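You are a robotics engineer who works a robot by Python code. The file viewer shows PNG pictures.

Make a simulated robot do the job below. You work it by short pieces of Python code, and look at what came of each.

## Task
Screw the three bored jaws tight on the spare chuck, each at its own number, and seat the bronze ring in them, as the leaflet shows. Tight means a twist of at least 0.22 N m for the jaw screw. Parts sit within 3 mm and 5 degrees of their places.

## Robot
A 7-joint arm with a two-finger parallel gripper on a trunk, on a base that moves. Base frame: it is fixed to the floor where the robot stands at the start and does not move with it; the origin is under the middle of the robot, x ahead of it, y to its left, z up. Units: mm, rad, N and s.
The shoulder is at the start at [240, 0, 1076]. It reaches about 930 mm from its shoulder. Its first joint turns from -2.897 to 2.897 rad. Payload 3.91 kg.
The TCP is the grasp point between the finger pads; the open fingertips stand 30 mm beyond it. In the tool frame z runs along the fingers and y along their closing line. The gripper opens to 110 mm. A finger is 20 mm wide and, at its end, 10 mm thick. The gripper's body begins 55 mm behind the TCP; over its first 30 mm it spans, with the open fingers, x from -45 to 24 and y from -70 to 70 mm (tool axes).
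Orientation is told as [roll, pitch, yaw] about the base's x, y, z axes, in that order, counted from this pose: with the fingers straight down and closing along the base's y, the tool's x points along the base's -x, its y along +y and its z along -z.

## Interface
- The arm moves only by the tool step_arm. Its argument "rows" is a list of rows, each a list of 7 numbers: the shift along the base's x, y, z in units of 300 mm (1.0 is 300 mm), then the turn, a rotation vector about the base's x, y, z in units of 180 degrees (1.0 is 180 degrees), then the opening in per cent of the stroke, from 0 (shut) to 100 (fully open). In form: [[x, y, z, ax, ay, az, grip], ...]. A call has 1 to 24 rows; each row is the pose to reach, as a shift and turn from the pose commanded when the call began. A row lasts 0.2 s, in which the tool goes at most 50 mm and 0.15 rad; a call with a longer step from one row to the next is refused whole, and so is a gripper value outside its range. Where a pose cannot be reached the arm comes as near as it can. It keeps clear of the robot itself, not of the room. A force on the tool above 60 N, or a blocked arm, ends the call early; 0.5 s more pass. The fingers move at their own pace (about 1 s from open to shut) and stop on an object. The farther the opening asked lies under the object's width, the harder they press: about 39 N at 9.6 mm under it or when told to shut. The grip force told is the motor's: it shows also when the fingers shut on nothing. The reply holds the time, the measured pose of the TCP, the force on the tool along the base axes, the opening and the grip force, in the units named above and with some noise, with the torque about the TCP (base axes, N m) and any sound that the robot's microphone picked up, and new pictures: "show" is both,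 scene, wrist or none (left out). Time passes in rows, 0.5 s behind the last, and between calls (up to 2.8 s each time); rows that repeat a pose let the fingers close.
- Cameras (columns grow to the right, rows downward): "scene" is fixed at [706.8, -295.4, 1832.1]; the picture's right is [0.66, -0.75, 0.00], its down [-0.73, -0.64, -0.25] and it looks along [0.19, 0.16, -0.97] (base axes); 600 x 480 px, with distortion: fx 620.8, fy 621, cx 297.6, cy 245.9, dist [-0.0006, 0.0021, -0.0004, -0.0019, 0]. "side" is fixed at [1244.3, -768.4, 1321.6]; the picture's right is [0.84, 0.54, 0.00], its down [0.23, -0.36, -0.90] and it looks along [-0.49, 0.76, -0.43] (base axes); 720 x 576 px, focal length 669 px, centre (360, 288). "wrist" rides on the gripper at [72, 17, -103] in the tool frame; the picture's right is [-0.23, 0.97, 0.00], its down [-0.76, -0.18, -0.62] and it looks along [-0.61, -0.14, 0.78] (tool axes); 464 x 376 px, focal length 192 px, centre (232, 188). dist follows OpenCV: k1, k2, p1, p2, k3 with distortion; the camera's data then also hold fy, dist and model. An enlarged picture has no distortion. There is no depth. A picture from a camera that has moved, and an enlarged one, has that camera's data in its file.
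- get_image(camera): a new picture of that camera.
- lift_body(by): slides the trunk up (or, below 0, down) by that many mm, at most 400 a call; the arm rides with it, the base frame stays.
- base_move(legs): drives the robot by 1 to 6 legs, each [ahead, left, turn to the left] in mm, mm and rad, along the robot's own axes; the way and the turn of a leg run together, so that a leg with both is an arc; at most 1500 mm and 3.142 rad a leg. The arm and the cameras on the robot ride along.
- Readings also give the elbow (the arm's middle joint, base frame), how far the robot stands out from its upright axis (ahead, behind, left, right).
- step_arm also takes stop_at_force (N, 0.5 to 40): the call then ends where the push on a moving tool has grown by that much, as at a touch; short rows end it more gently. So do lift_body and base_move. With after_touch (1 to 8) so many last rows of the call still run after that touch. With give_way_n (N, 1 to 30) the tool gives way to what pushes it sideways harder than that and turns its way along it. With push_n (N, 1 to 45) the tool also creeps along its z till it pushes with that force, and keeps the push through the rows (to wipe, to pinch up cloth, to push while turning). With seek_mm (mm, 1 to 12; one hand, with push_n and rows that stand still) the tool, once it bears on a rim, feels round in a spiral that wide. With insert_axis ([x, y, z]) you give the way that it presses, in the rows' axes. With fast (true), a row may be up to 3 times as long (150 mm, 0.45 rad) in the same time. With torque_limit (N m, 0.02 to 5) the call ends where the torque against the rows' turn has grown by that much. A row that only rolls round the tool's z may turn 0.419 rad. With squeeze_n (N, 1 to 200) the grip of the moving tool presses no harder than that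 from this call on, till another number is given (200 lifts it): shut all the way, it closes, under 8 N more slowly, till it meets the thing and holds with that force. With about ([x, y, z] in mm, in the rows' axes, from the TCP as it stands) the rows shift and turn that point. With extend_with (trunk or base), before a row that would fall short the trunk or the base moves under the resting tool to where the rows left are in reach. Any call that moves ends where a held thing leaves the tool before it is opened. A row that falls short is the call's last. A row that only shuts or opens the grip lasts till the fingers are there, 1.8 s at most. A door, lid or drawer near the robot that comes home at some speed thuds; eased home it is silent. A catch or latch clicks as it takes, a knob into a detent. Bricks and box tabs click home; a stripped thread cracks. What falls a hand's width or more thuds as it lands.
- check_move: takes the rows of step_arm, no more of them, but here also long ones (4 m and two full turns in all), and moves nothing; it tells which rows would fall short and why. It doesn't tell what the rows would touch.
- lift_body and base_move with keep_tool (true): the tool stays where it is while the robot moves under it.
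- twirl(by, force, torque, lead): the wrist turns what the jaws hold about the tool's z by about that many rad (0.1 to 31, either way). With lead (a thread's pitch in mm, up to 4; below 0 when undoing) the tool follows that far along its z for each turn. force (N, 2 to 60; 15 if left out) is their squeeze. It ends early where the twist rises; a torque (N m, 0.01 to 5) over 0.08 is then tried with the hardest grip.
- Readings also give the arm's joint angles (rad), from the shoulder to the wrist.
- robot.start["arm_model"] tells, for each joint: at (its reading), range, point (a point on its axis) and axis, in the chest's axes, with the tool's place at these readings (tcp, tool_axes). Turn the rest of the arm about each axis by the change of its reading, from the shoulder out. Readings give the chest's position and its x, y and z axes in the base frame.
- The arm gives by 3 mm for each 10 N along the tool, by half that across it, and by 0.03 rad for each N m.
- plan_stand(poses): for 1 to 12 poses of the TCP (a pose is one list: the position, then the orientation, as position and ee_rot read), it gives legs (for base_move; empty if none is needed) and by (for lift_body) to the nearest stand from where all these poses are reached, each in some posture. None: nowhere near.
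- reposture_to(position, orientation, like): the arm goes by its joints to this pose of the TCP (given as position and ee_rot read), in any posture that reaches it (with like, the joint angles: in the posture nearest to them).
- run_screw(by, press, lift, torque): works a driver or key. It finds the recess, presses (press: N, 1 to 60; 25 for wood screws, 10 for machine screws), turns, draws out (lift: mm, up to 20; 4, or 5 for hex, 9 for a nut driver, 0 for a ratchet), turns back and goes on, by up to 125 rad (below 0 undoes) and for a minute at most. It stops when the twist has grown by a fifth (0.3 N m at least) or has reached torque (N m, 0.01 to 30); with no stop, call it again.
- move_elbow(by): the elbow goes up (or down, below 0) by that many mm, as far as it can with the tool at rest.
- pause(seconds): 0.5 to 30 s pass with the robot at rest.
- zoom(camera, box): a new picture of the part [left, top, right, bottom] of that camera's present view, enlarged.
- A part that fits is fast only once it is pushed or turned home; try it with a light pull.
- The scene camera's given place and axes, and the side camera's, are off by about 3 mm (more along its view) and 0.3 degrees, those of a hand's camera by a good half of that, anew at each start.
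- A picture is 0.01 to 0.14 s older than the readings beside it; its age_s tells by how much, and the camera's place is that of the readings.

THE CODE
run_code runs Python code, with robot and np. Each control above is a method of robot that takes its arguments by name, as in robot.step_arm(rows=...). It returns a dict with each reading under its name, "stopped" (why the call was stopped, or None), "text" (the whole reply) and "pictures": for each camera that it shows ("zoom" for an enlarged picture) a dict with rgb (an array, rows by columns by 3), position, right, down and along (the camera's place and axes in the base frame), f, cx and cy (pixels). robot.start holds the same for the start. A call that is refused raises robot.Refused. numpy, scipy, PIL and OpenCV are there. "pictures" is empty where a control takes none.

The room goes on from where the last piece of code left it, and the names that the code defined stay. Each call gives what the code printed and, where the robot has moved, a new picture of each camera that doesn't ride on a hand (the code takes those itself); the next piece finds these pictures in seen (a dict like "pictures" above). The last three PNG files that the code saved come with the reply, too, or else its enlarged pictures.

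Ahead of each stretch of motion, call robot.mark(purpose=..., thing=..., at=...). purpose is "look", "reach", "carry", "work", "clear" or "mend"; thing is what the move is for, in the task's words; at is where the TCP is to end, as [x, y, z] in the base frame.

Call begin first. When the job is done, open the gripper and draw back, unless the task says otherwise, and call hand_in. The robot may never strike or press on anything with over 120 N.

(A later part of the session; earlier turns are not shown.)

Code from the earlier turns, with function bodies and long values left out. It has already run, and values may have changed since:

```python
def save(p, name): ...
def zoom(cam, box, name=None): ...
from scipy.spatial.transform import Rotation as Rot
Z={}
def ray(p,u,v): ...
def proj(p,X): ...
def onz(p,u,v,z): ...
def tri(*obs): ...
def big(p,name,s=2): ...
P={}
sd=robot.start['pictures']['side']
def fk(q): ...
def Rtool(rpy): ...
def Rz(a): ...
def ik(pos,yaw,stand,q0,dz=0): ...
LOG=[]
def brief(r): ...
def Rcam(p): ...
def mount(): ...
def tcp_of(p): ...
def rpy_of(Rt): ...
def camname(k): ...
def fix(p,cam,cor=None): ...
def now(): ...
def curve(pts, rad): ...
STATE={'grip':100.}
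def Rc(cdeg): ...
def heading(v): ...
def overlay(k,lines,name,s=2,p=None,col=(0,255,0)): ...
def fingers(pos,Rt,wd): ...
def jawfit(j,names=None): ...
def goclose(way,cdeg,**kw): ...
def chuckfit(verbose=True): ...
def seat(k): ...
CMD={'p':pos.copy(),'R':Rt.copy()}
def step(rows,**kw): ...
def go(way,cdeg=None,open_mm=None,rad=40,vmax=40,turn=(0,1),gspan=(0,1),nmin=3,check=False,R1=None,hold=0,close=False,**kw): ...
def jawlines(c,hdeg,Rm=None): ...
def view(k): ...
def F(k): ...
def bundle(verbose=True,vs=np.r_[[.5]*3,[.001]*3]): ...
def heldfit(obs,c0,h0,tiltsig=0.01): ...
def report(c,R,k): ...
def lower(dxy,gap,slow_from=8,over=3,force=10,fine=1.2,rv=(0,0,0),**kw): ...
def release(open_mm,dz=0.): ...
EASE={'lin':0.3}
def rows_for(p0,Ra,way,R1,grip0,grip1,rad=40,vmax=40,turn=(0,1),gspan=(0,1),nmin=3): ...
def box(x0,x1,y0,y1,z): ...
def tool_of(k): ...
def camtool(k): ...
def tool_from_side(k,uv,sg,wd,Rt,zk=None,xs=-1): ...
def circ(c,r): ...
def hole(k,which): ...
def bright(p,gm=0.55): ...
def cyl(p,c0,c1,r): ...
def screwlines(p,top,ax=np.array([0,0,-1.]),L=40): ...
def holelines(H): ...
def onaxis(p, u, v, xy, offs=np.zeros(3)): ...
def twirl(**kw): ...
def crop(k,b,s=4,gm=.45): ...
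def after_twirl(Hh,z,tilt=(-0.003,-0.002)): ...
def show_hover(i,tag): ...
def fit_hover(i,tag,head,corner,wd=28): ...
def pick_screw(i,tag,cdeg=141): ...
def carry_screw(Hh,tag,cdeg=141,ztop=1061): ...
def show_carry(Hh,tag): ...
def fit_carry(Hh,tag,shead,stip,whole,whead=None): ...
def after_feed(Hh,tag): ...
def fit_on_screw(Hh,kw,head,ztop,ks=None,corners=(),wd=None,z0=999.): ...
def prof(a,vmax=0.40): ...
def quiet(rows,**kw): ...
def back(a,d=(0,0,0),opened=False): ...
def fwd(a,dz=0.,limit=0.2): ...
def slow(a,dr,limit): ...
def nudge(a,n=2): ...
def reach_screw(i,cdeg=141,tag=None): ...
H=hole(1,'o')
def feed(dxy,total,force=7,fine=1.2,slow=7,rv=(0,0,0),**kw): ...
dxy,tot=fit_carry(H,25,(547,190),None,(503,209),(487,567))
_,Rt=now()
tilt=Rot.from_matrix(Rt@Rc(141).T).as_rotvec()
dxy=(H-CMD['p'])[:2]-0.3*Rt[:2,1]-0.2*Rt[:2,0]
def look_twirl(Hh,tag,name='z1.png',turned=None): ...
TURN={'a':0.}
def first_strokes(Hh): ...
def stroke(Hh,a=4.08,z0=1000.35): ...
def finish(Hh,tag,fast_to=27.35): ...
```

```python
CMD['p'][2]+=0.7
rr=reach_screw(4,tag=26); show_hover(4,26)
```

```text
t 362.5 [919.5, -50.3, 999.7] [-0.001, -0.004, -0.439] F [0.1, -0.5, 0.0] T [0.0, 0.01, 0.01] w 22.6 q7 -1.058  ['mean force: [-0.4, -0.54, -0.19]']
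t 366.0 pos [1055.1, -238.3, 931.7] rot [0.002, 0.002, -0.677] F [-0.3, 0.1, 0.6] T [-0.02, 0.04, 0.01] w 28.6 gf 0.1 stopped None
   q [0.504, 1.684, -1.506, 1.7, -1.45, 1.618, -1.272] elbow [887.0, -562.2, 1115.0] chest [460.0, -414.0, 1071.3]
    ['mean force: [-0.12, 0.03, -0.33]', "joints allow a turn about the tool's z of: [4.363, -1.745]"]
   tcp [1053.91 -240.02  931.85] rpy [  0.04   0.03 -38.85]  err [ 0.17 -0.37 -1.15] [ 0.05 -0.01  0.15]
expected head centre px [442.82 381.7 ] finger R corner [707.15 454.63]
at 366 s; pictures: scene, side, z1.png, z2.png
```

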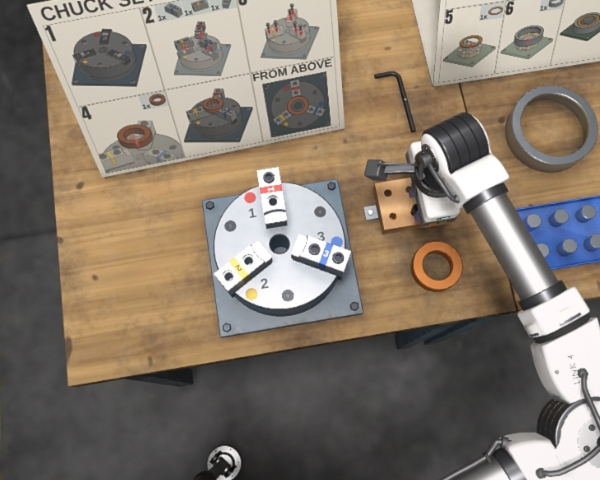

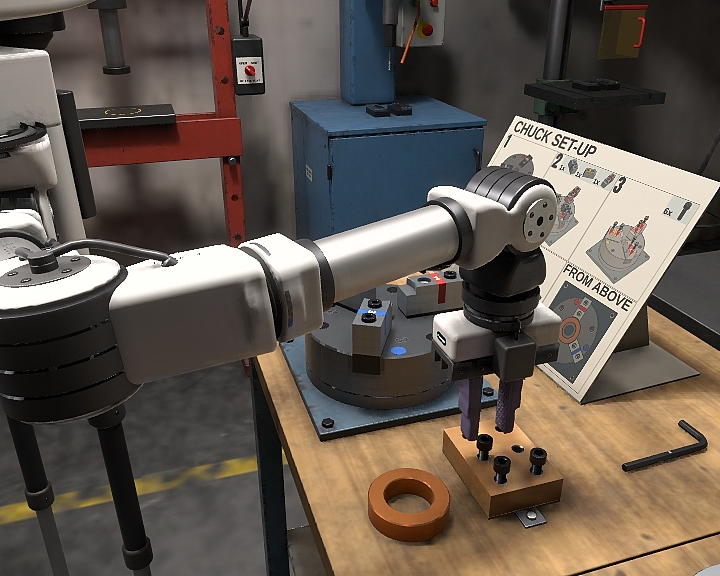

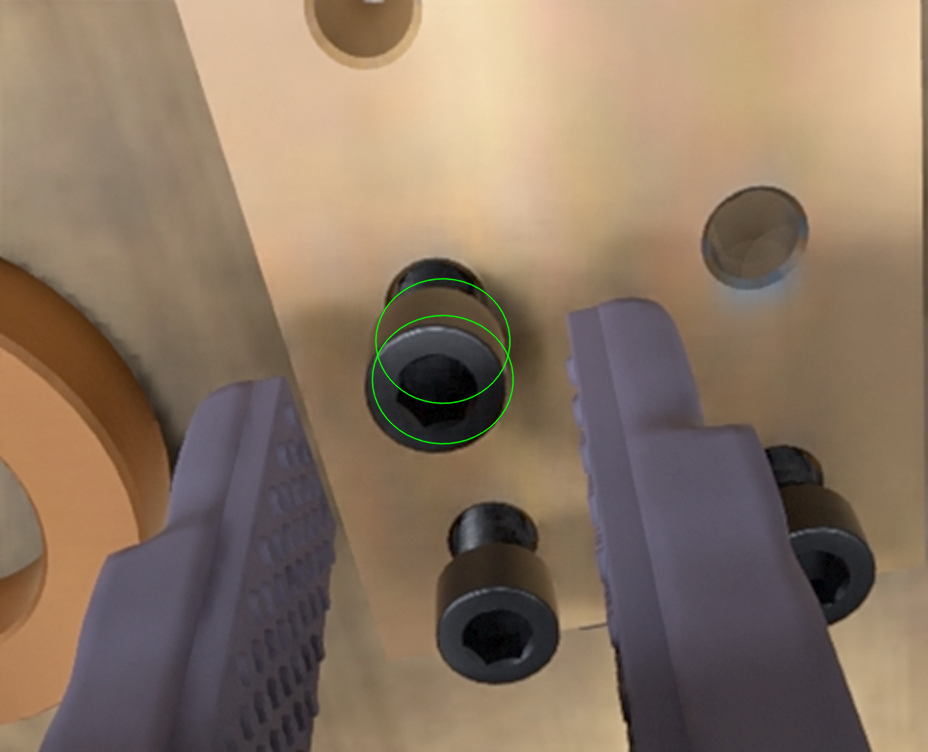

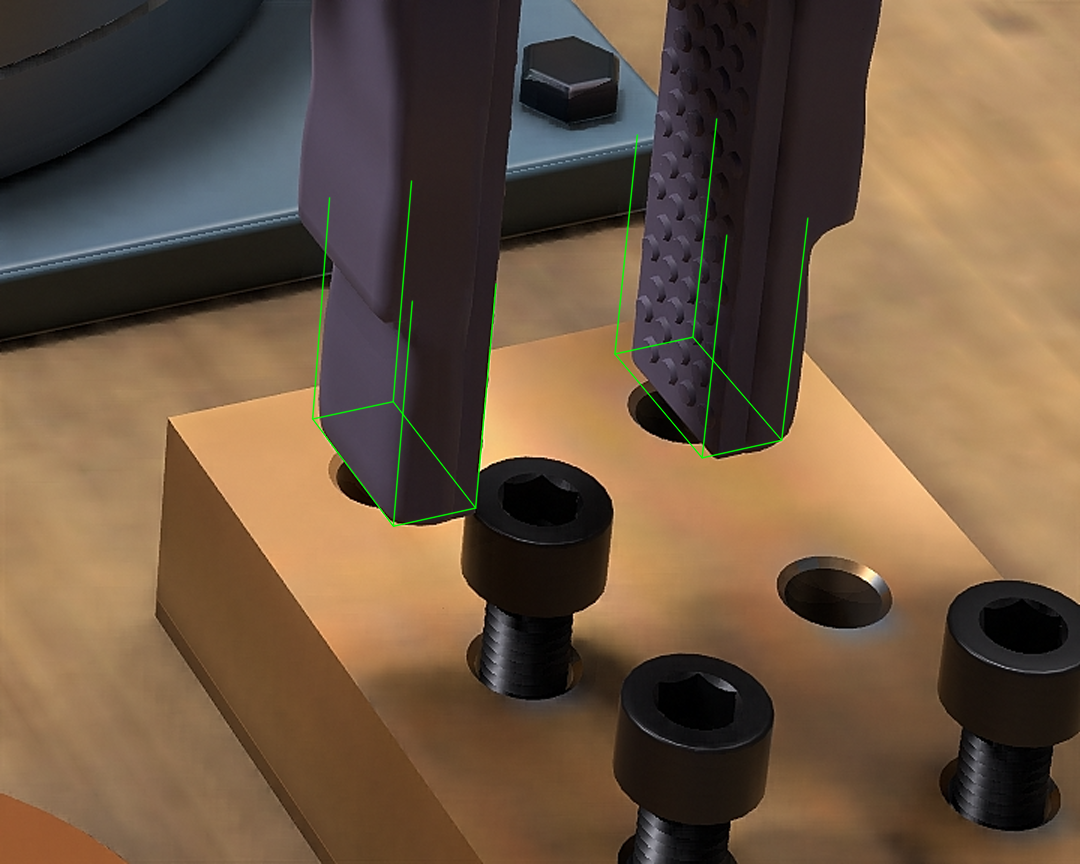

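```python
def hover_fix(i,tag,head,corner,wd):
    p0,R0_=CMD['p'].copy(),CMD['R'].copy(); fit_hover(i,tag,head,corner,wd)
    CMD['p']=p0+0.75*(CMD['p']-p0)
    e=Rot.from_matrix(CMD['R']@R0_.T).as_rotvec(); CMD['R']=Rot.from_rotvec(0.4*e).as_matrix()@R0_
hover_fix(4,26,(436.5,388),(718,457),28.4)
rr=pick_screw(4,26)
H=hole(1,'i')
rr=carry_screw(H,26); show_carry(H,26)
```

```text
true - cmd [ 0.62  0.84 -0.72] res [-1.38 -0.45  0.21  0.28 -0.48 -1.06 -0.  ]
t 367.8 pos [1054.9, -240.6, 914.9] rot [0.002, 0.001, -0.677] F [0.8, 0.8, 0.0] T [-0.02, 0.05, 0.06] w 15.6 gf 38.5 stopped None
   q [0.51, 1.663, -1.529, 1.709, -1.473, 1.597, -1.271] elbow [889.0, -561.9, 1105.6] chest [460.0, -414.0, 1071.3]
    ['mean force: [0.0, -0.27, 0.05]', "joints allow a turn about the tool's z of: [4.363, -1.745]"]
   tcp [1053.9  -241.33  915.63] rpy [  0.16  -0.06 -38.82]  err [ 0.16 -1.68  0.99] [ 0.09 -0.15  0.18]
t 372.1 pos [894.5, -78.4, 1045.5] rot [0.002, -0.002, -0.677] F [-1.2, 0.6, 0.1] T [0.02, -0.03, 0.01] w 15.6 gf 38.8 stopped None
   q [0.155, 1.915, -1.374, 1.782, -1.196, 1.681, -0.791] elbow [897.7, -437.3, 1198.6] chest [460.1, -414.0, 1071.3]
    ['mean force: [-0.51, 0.2, -0.72]', "joints allow a turn about the tool's z of: [3.84, -2.269]"]
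   tcp [ 894.32  -78.83 1046.55] rpy [  0.09  -0.14 -38.83]  err [-1.44 -0.61  0.55] [-0.01 -0.17  0.17]
side: head [560.43 187.77] tip [544.59 577.11]  wrist: head [487.19 576.24] tip [488.03 270.21] hole floor [486.26 207.35]
at 372 s; pictures: scene, side, z1.png, z2.png
```

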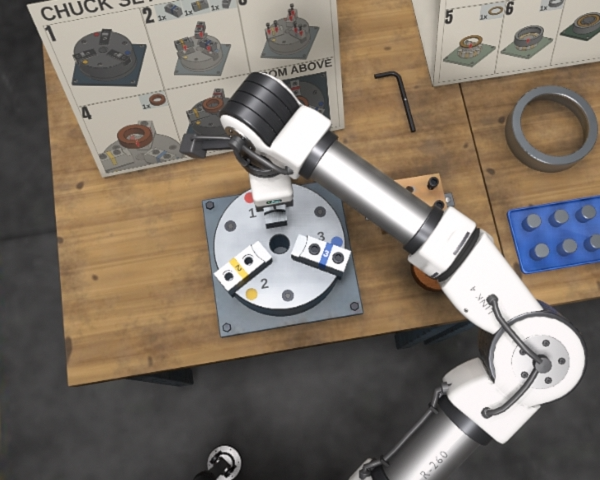

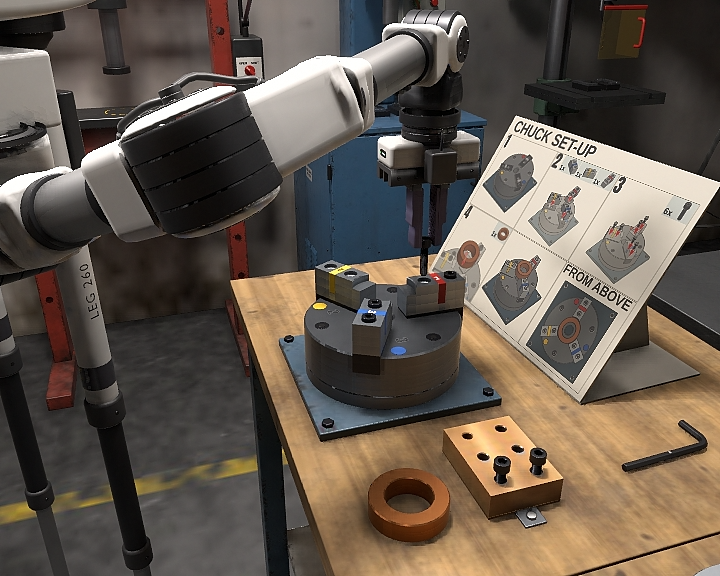

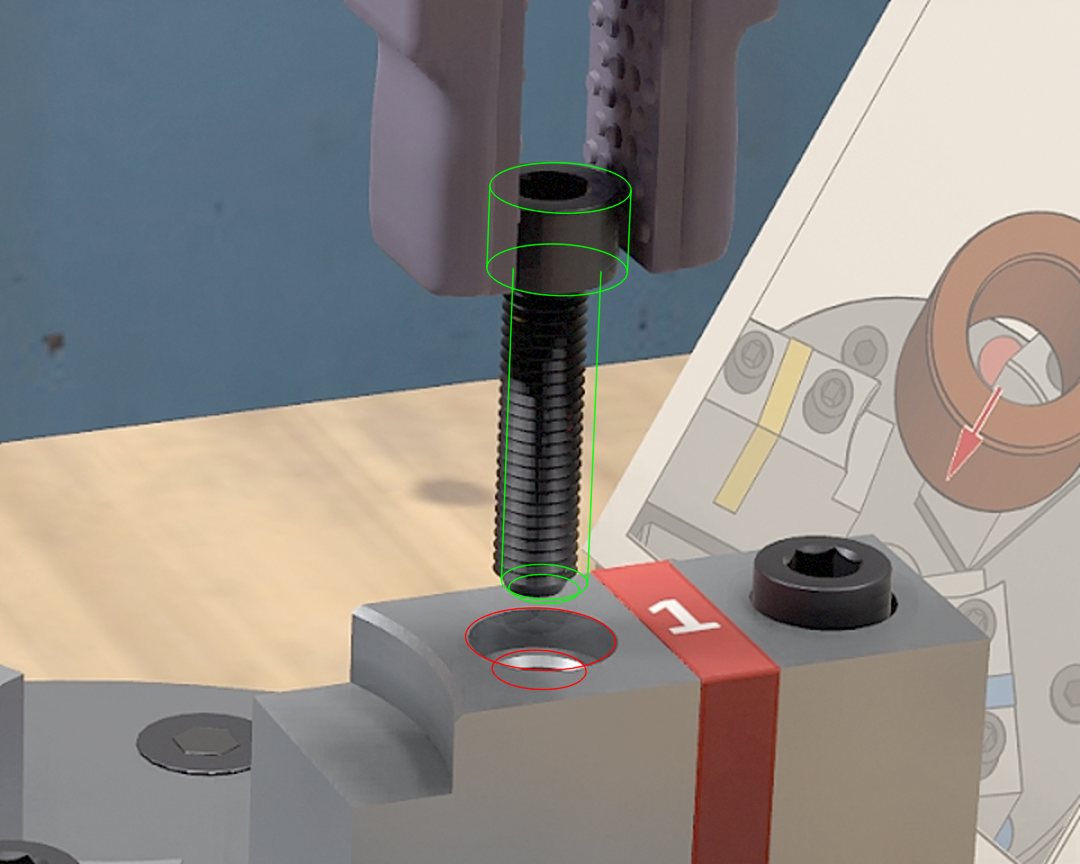

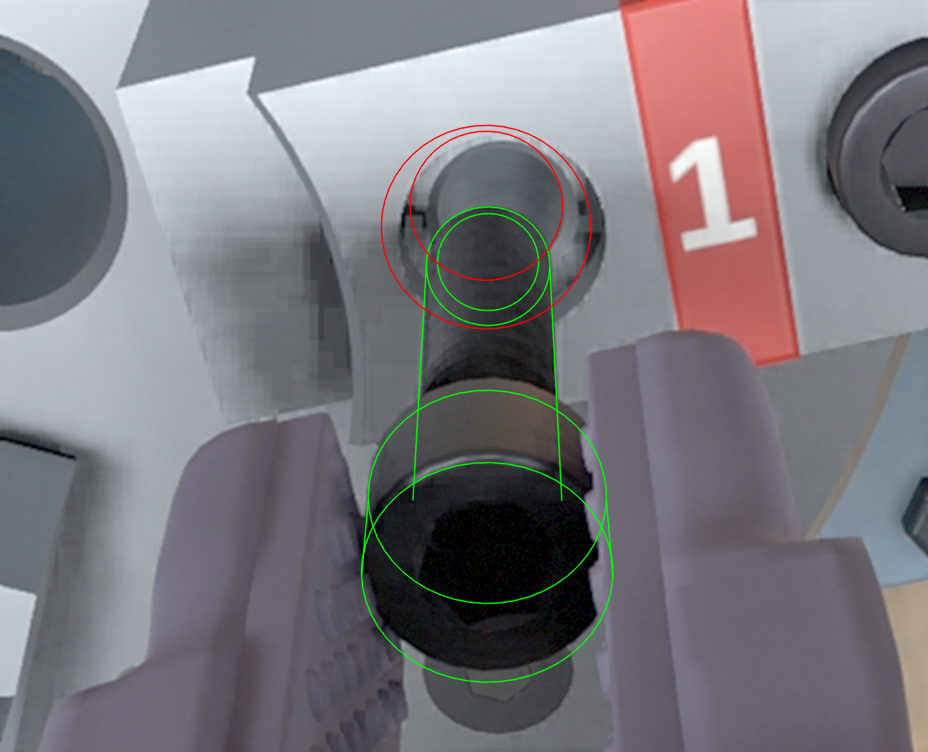

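```python
dxy,tot=fit_carry(H,26,(550,187),(535,575),(502,215),(487,562)); print(dxy,tot)
rr=feed(0.85*dxy,tot); after_feed(H,26)
```

```text
true - cmd [-1.34 -0.07  0.34] in hand [ 0.52 21.6 ] res [-1.49 -0.26 -0.45 -0.02  0.17  0.74  1.39 -1.01  0.05 -1.24  0.15 -0.83  0.88]
[ 1.45 -0.08] 45.33875269063958
t 375.9 pos [896.4, -77.8, 1001.9] rot [0.0, -0.002, -0.677] F [-1.5, -1.2, 0.0] T [-0.09, 0.03, -0.02] w 15.5 gf 39.1 stopped None
   q [0.161, 1.861, -1.44, 1.831, -1.258, 1.62, -0.778] elbow [906.7, -438.5, 1177.3] chest [459.9, -414.1, 1071.3]
    ['mean force: [-1.18, -0.63, 1.63]', "joints allow a turn about the tool's z of: [3.84, -2.269]"]
   tcp [ 895.61  -79.24 1002.13] rpy [ -0.06  -0.09 -38.9 ]  err [-0.04 -0.88  1.13] [-0.1  -0.03  0.1 ]
at 376 s; pictures: scene, side, z1.png, z2.png
```

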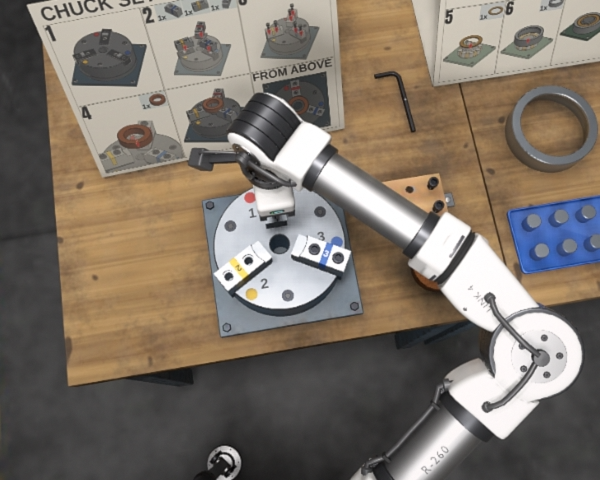

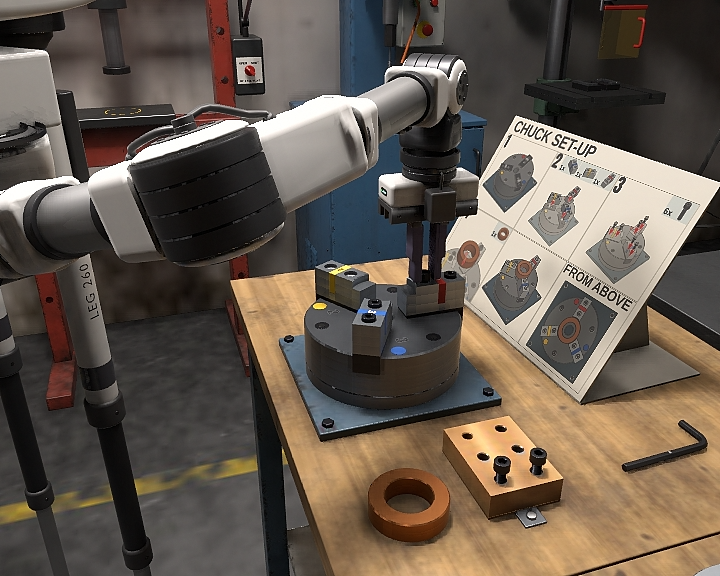

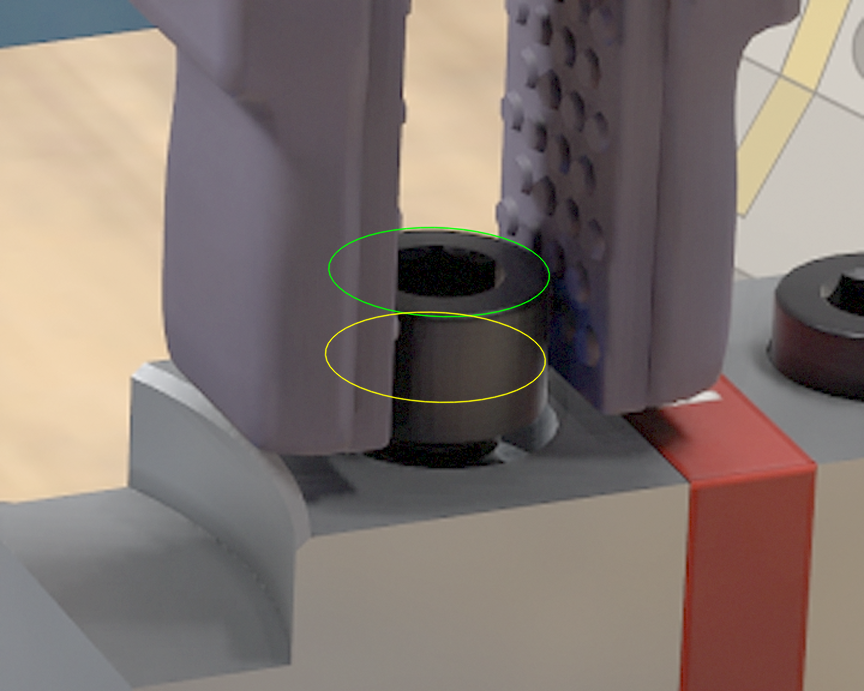

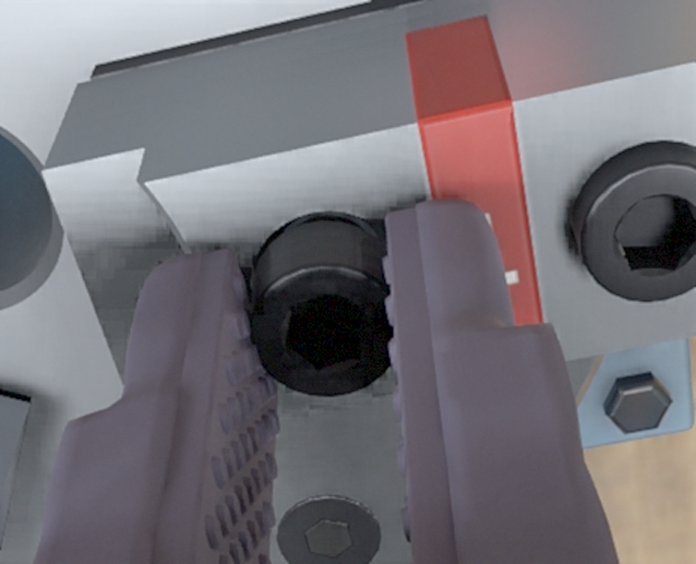

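```python
first_strokes(H); print(TURN); look_twirl(H,'26a',turned=TURN['a'])
```

```text
t 377.9 [895.3, -77.9, 1000.8] [0.007, -0.009, 2.782] F [-4.8, 2.4, 1.6] T [0.1, 0.13, 0.05] w 15.0 q7 2.023  []
t 382.5 [896.8, -78.1, 999.4] [0.004, -0.008, 0.586] F [-1.2, 1.0, 0.8] T [0.02, 0.02, 0.02] w 14.9 q7 -2.011  []
t 385.4 [896.0, -77.6, 999.4] [0.007, -0.009, 2.789] F [-5.6, 0.9, 0.4] T [0.13, 0.14, 0.0] w 15.1 q7 2.021  []
{'a': 6.898}
at 385 s; pictures: scene, side, z1.png
```

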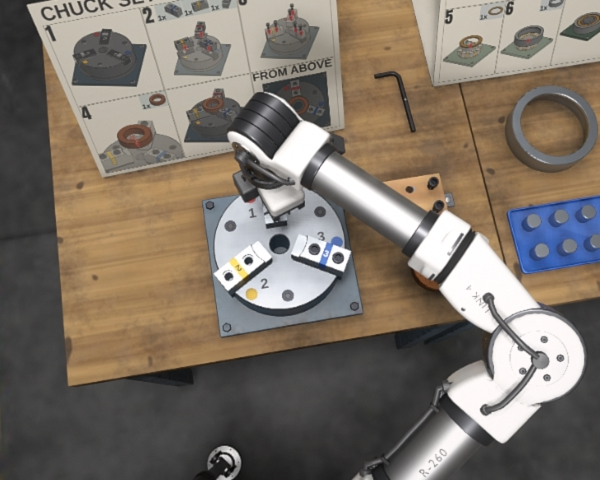

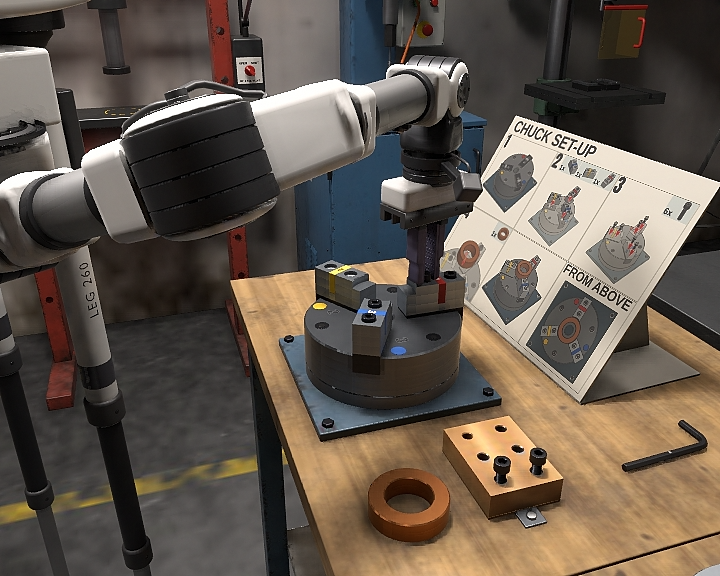

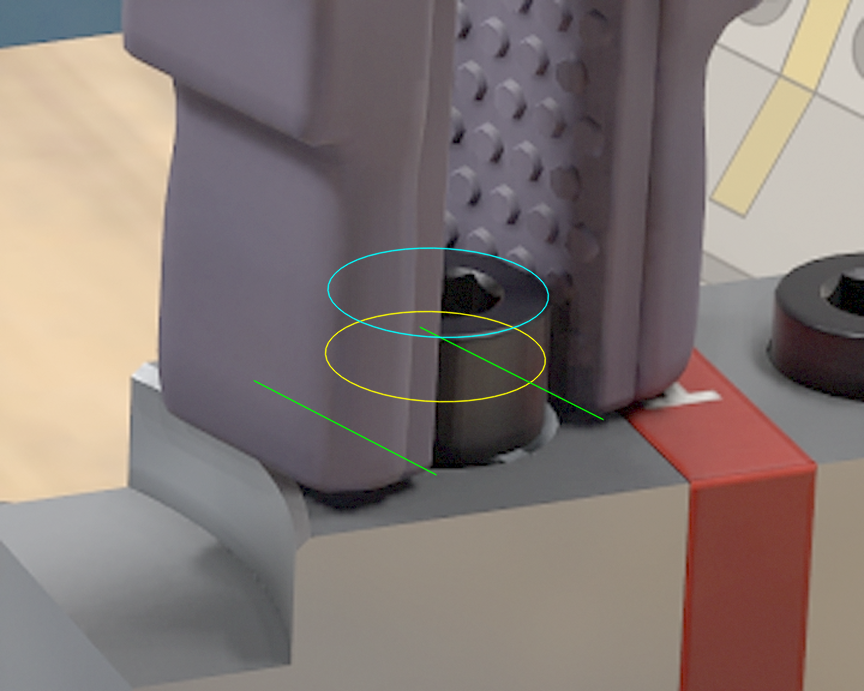

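```python
CMD['p']+=np.array([0.5,-0.15,0.15])
finish(H,'26b')
```

```text
t 390.0 [896.6, -78.0, 1000.3] [0.009, -0.007, 0.589] F [-0.5, 2.5, 1.4] T [0.06, 0.02, 0.07] w 14.7 q7 -2.011  []
t 392.8 [894.9, -76.8, 999.3] [0.005, -0.008, 2.785] F [-2.7, 3.4, -0.4] T [0.04, 0.05, 0.0] w 14.7 q7 2.021  []
t 397.0 [896.0, -78.0, 999.4] [0.008, -0.004, 0.582] F [-0.5, 2.1, 0.2] T [0.08, 0.02, 0.02] w 14.7 q7 -2.007  []
t 399.8 [895.2, -77.8, 998.4] [0.006, -0.014, 2.786] F [-3.2, 3.7, -0.2] T [0.09, 0.11, 0.02] w 14.6 q7 2.03  []
t 404.9 [896.7, -77.0, 999.1] [0.008, -0.006, 0.582] F [-0.2, 2.1, 0.2] T [0.04, 0.07, 0.0] w 14.7 q7 -2.004  []
t 407.6 [894.9, -77.3, 998.0] [0.004, -0.009, 2.789] F [-5.6, -0.6, -0.3] T [0.03, 0.06, 0.05] w 14.7 q7 2.026  []
t 412.6 [897.3, -77.1, 1000.4] [0.008, -0.007, 0.585] F [-1.3, 1.4, 0.9] T [-0.02, -0.02, -0.04] w 13.3 q7 -2.007  []
t 415.4 [895.6, -78.4, 998.7] [0.006, -0.012, 2.784] F [-4.5, 0.4, 0.1] T [0.05, 0.02, 0.05] w 13.2 q7 2.021  []
t 419.6 [896.3, -77.8, 1000.4] [0.009, -0.008, 0.585] F [-1.0, 0.7, 0.1] T [0.0, 0.02, 0.03] w 13.2 q7 -2.007  []
t 422.4 [895.8, -77.7, 999.2] [0.005, -0.008, 2.785] F [-3.8, 1.0, -0.4] T [0.11, 0.16, 0.02] w 13.2 q7 2.025  []
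t 426.4 [896.2, -78.2, 999.2] [0.008, -0.004, 0.529] F [-1.0, 2.8, 0.3] T [0.03, 0.05, 0.02] w 13.2 q7 -1.95  []
t 429.2 [897.2, -78.4, 997.9] [0.009, -0.002, -0.187] F [0.3, 0.8, 0.7] T [0.07, 0.05, -0.13] w 13.2 q7 -1.248 stopped in row 12: the torque grew by the amount asked; the commanded pose is now the measured one []
seat at 28.013604796079626
t 429.9 [896.9, -78.4, 997.9] [0.008, -0.002, -0.278] F [0.2, -0.1, 0.0] T [0.0, 0.01, 0.29] w 13.3 q7 -1.157  []
t 430.6 [896.9, -78.3, 997.9] [0.009, -0.003, -0.326] F [-2.1, 1.9, -0.5] T [0.02, 0.02, 0.39] w 13.4 q7 -1.114  []
total 28.173604796079626 twist 0.39
at 431 s; pictures: scene, side, z1.png
```

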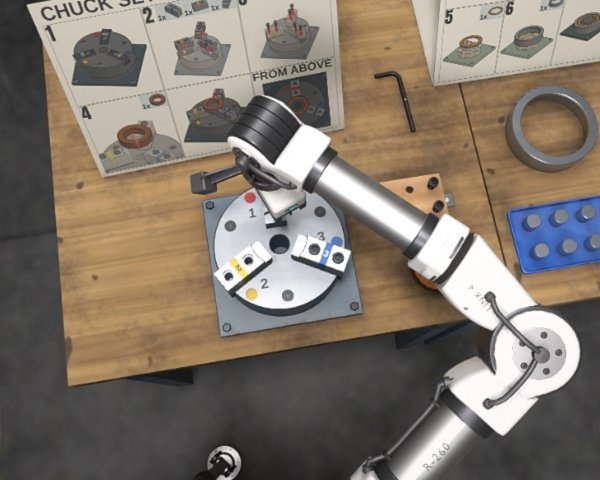

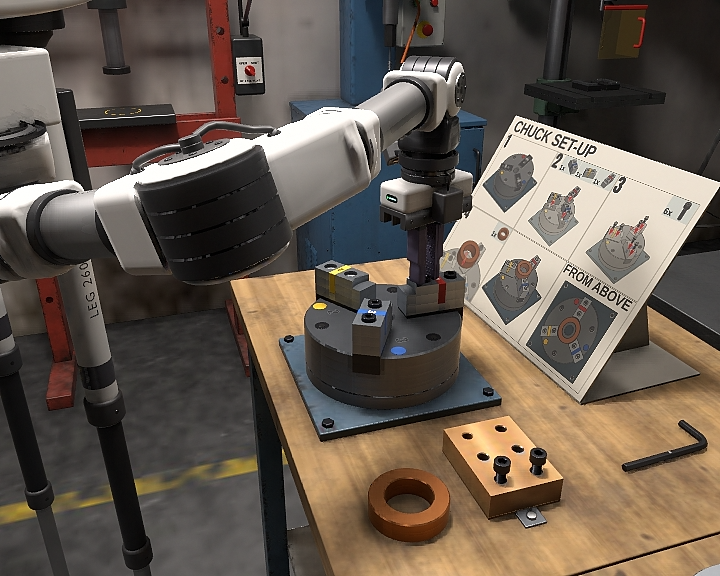

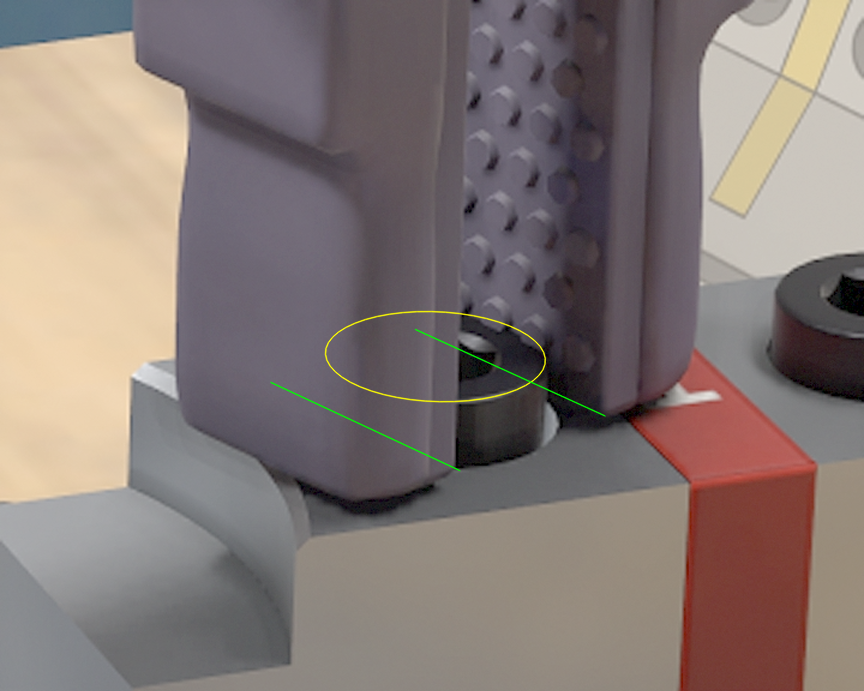

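```python
CMD['R']=Rot.from_rotvec([0.004,-0.003,0]).as_matrix()@CMD['R']
rr=reach_screw(2,tag=27); show_hover(2,27)
```

```text
t 431.8 [896.1, -79.0, 998.5] [0.011, -0.002, -0.342] F [0.5, -0.3, 0.4] T [0.0, -0.01, 0.02] w 21.4 q7 -1.098  ['mean force: [-0.81, 1.04, -0.11]']
t 435.5 pos [1106.8, -230.5, 933.0] rot [0.004, 0.0, -0.673] F [-0.1, -0.3, 0.4] T [0.02, -0.02, 0.0] w 27.3 gf 0.1 stopped None
   q [0.41, 1.691, -1.539, 1.478, -1.454, 1.609, -1.407] elbow [900.5, -529.5, 1118.7] chest [460.4, -414.4, 1073.5]
    ['mean force: [0.14, 0.15, -0.26]', "joints allow a turn about the tool's z of: [4.538, -1.571]"]
   tcp [1106.65 -230.74  933.13] rpy [  0.2   -0.07 -38.63]  err [-0.09  0.69  0.13] [ 0.11 -0.18  0.37]
expected head centre px [442.82 381.15] finger R corner [714.47 453.7 ]
at 436 s; pictures: scene, side, z1.png, z2.png
```

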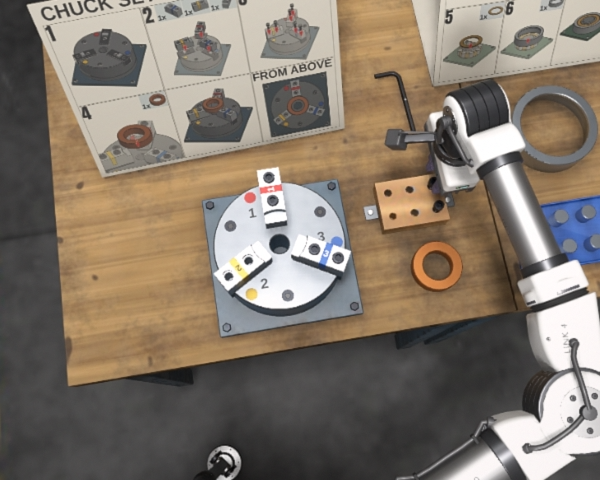

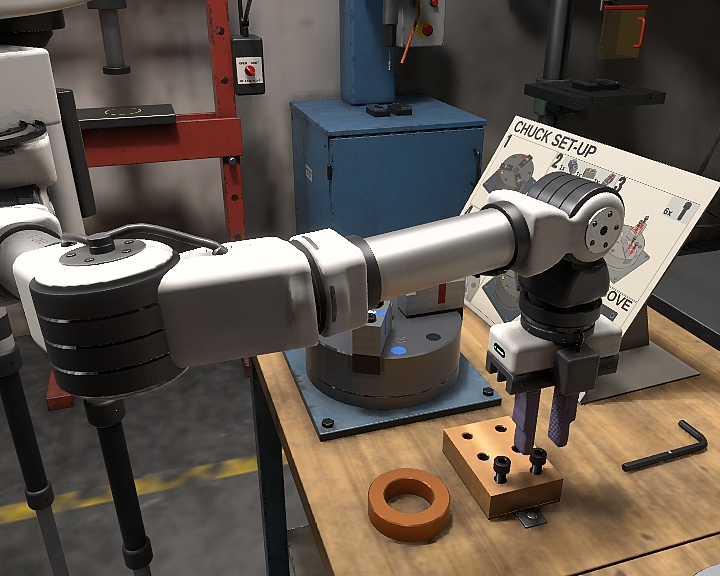

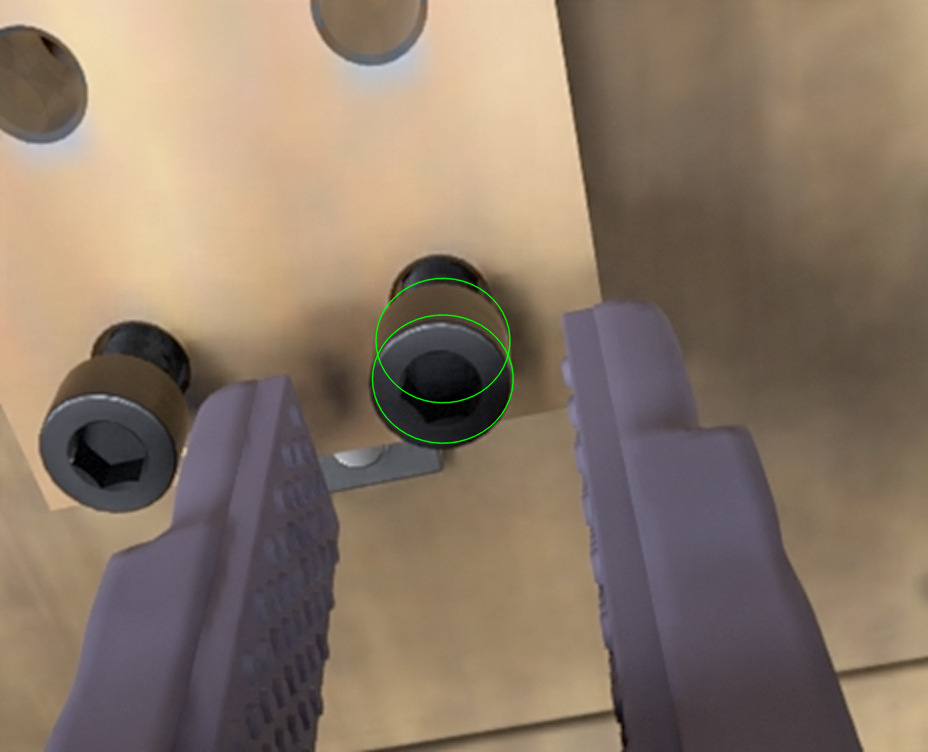

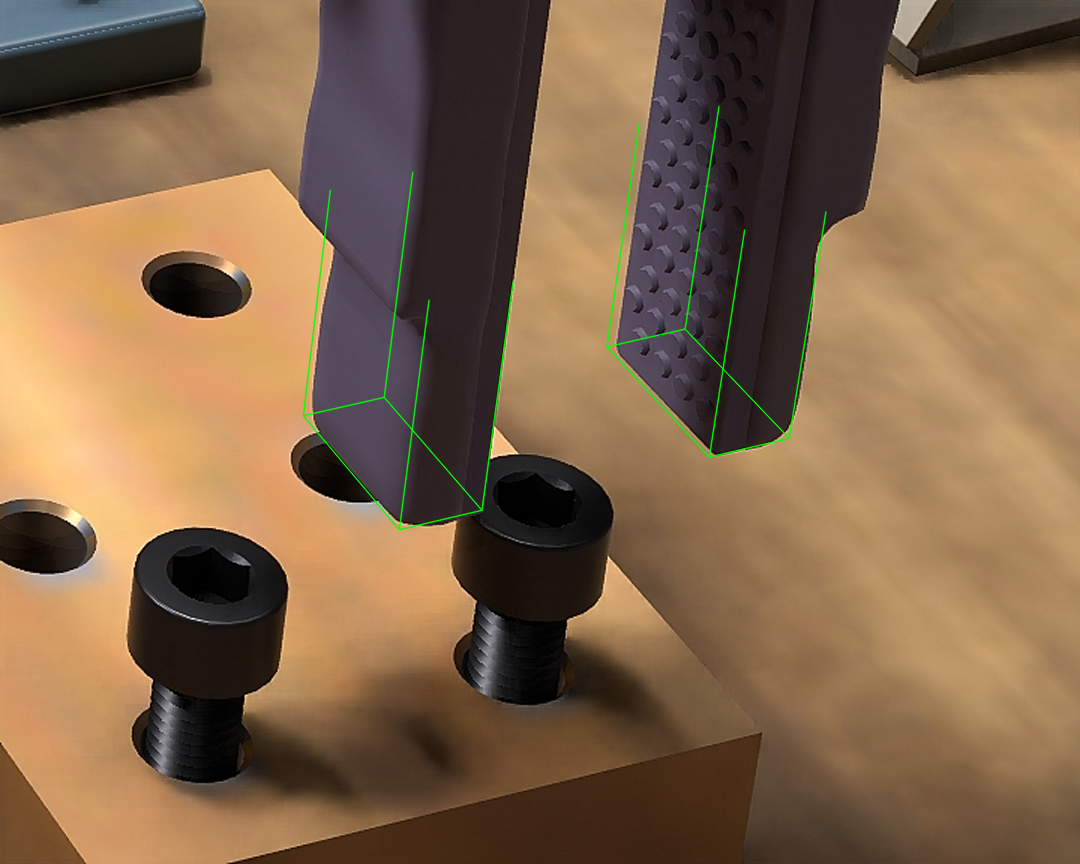

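```python
hover_fix(2,27,(442,385),(716,454),27.6)
rr=pick_screw(2,27)
H=hole(2,'o')
def carry_screw(Hh,tag,cdeg=141,ztop=1061,vmax=30):
    robot.mark(purpose='carry',thing='jaw screw',at=[float(Hh[0]),float(Hh[1]),1000.5])
    p=CMD['p'].copy(); u=(Hh-p)[:2]; u/=np.linalg.norm(u); EASE['lin']=0.0
    rows=rows_for(p,CMD['R'],[[p[0],p[1],960],[p[0]+8*u[0],p[1]+8*u[1],ztop],[Hh[0],Hh[1],ztop],[Hh[0],Hh[1],1046]],Rc(cdeg),0.,0.,rad=[6,70,13],vmax=vmax,turn=(.2,.85))
    rows+=[rows[-1][:]]*min(2,24-len(rows)); rr=step(rows)
    Z[f'w{tag}h_b']=zoom('wrist',[190,110,270,175])
    uv=proj(F('sd_i0') | dict(f=sd['f'],cx=sd['cx'],cy=sd['cy']),Hh+[0,0,25]); u0,v0=int(uv[0]),int(uv[1])
    Z[f'sd_h{tag}']=zoom('side',[u0-50,v0-40,u0+50,v0+40])
    return rr
rr=carry_screw(H,27,vmax=36); show_carry(H,27)
```

```text
true - cmd [ 0.03  0.3  -0.33] res [-1.13 -0.45  0.01  0.1  -0.22 -0.84  0.02]
t 437.3 pos [1105.9, -232.5, 911.3] rot [0.002, -0.003, -0.671] F [0.2, 0.1, 0.3] T [-0.02, 0.01, 0.04] w 15.5 gf 39.4 stopped None
   q [0.415, 1.669, -1.562, 1.491, -1.475, 1.585, -1.403] elbow [902.6, -532.0, 1106.7] chest [460.5, -414.3, 1073.5]
    ['mean force: [0.18, 0.26, -0.08]', "joints allow a turn about the tool's z of: [4.538, -1.571]"]
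   tcp [1105.42 -231.57  913.13] rpy [  0.13  -0.13 -38.47]  err [-1.32 -0.15 -1.38] [ 0.02 -0.18  0.53]
t 442.2 pos [770.8, -106.3, 1044.2] rot [0.002, -0.003, -0.671] F [0.7, -0.6, 0.4] T [-0.01, 0.03, -0.01] w 15.5 gf 38.7 stopped None
   q [0.18, 1.934, -1.257, 2.124, -1.103, 1.628, -0.464] elbow [894.3, -446.7, 1213.4] chest [460.7, -414.3, 1074.6]
    ['mean force: [-0.19, -0.07, -0.8]', "joints allow a turn about the tool's z of: [3.491, -2.618]"]
   tcp [ 771.18 -106.86 1044.59] rpy [  0.25  -0.13 -38.55]  err [ 0.05 -0.8  -1.41] [ 0.11 -0.26  0.45]
side: head [538.17 196.79] tip [548.35 571.46]  wrist: head [487.19 576.24] tip [488.03 270.21] hole floor [483.88 208.05]
at 442 s; pictures: scene, side, z1.png, z2.png
```

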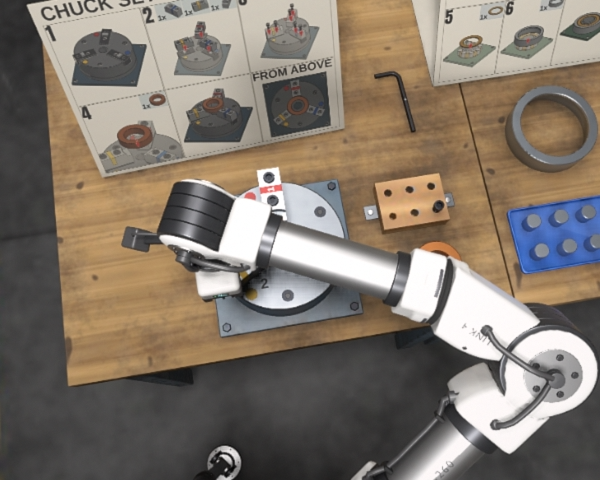

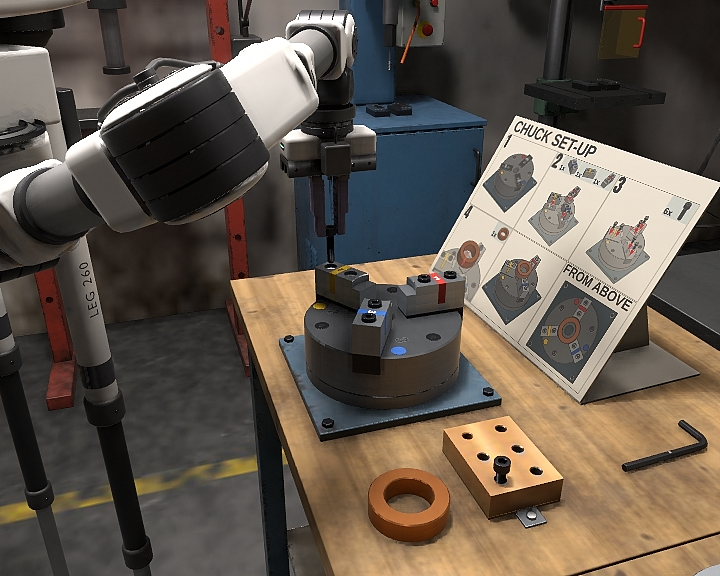

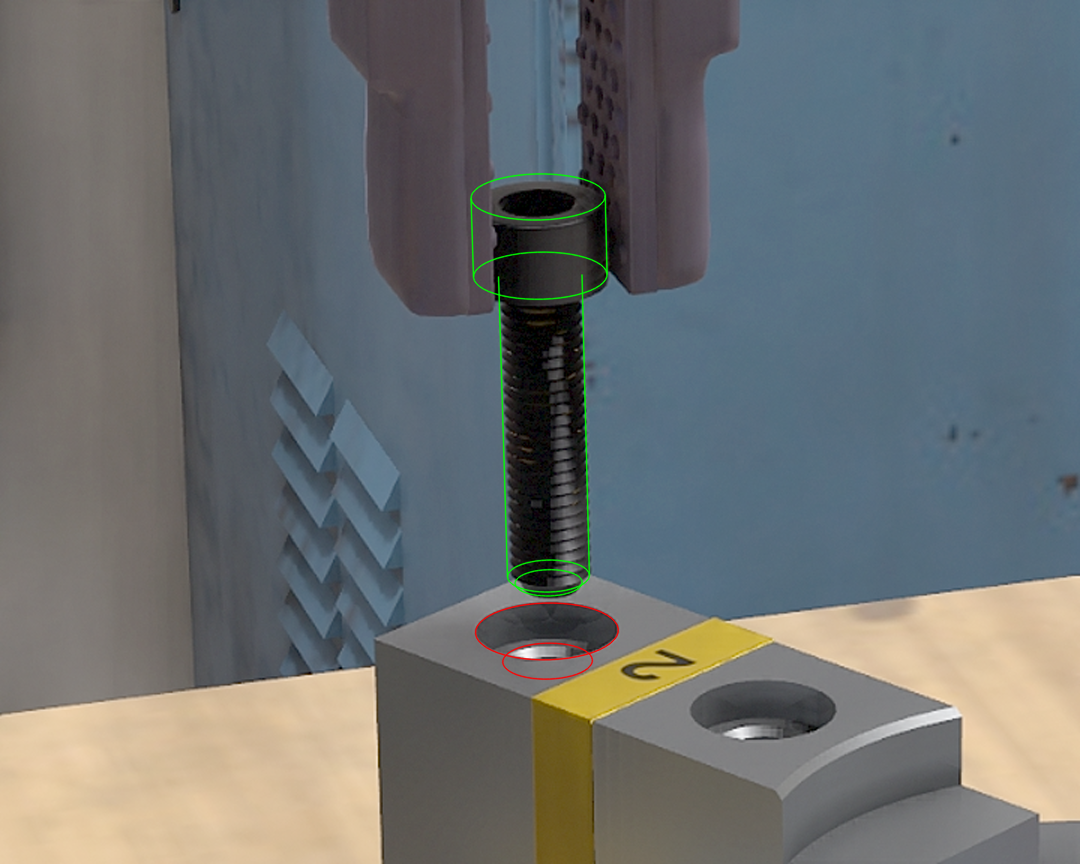

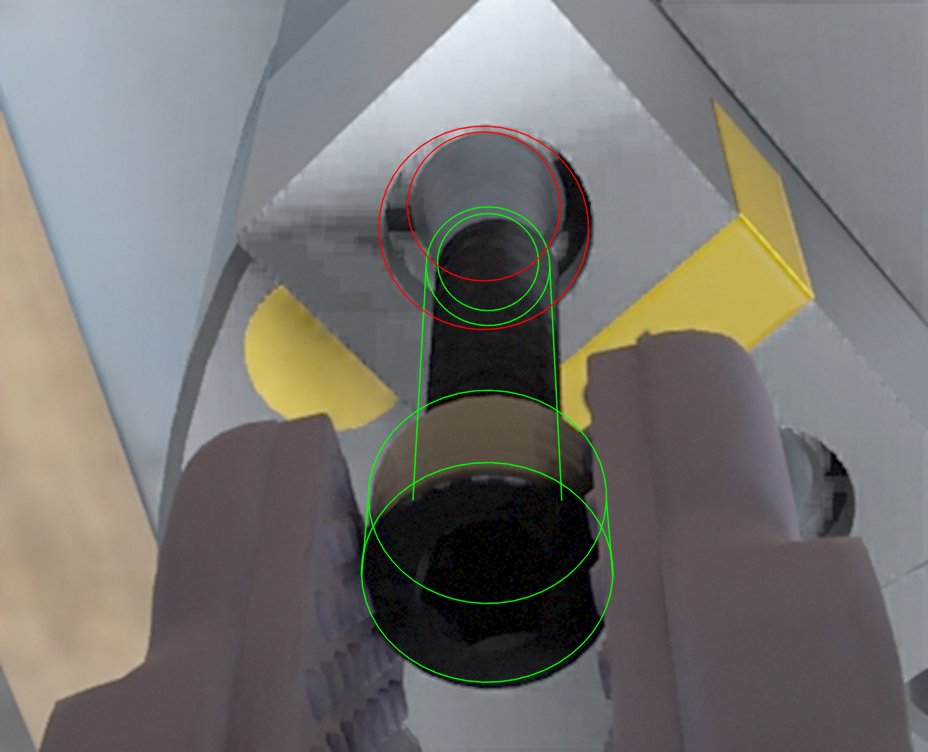

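```python
Hj=np.r_[P['p2_hb'][:2],H[2]]; print(Hj-H)
dxy,tot=fit_carry(Hj,27,(539,204),None,(489,206),(488,580))
_,Rt=now(); dxy=((H+Hj)/2-CMD['p'])[:2]-0.2*Rt[:2,1]; print(dxy,tot)
rr=feed(0.85*dxy,tot); after_feed(H,27)
```

```text
[-0.35  1.11  0.  ]
true - cmd [-0.34  0.39 -1.01] in hand [-0.27 20.89] res [-0.13 -0.03 -0.11  0.13 -0.5  -0.38 -0.02 -0.21 -0.05  0.07 -0.06]
[0.04 0.  ] 44.70441644822051
t 446.0 pos [771.2, -104.6, 1000.9] rot [0.004, -0.001, -0.671] F [2.0, 3.0, -0.1] T [0.01, 0.04, -0.03] w 15.5 gf 38.9 stopped None
   q [0.176, 1.89, -1.347, 2.18, -1.189, 1.564, -0.44] elbow [902.2, -443.8, 1195.3] chest [460.8, -414.1, 1074.5]
    ['mean force: [1.32, 2.6, -0.94]', "joints allow a turn about the tool's z of: [3.491, -2.618]"]
   tcp [ 770.58 -106.09 1000.92] rpy [  0.25  -0.07 -38.66]  err [-0.24 -0.43  0.63] [ 0.15 -0.21  0.34]
at 446 s; pictures: scene, side, z1.png, z2.png
```

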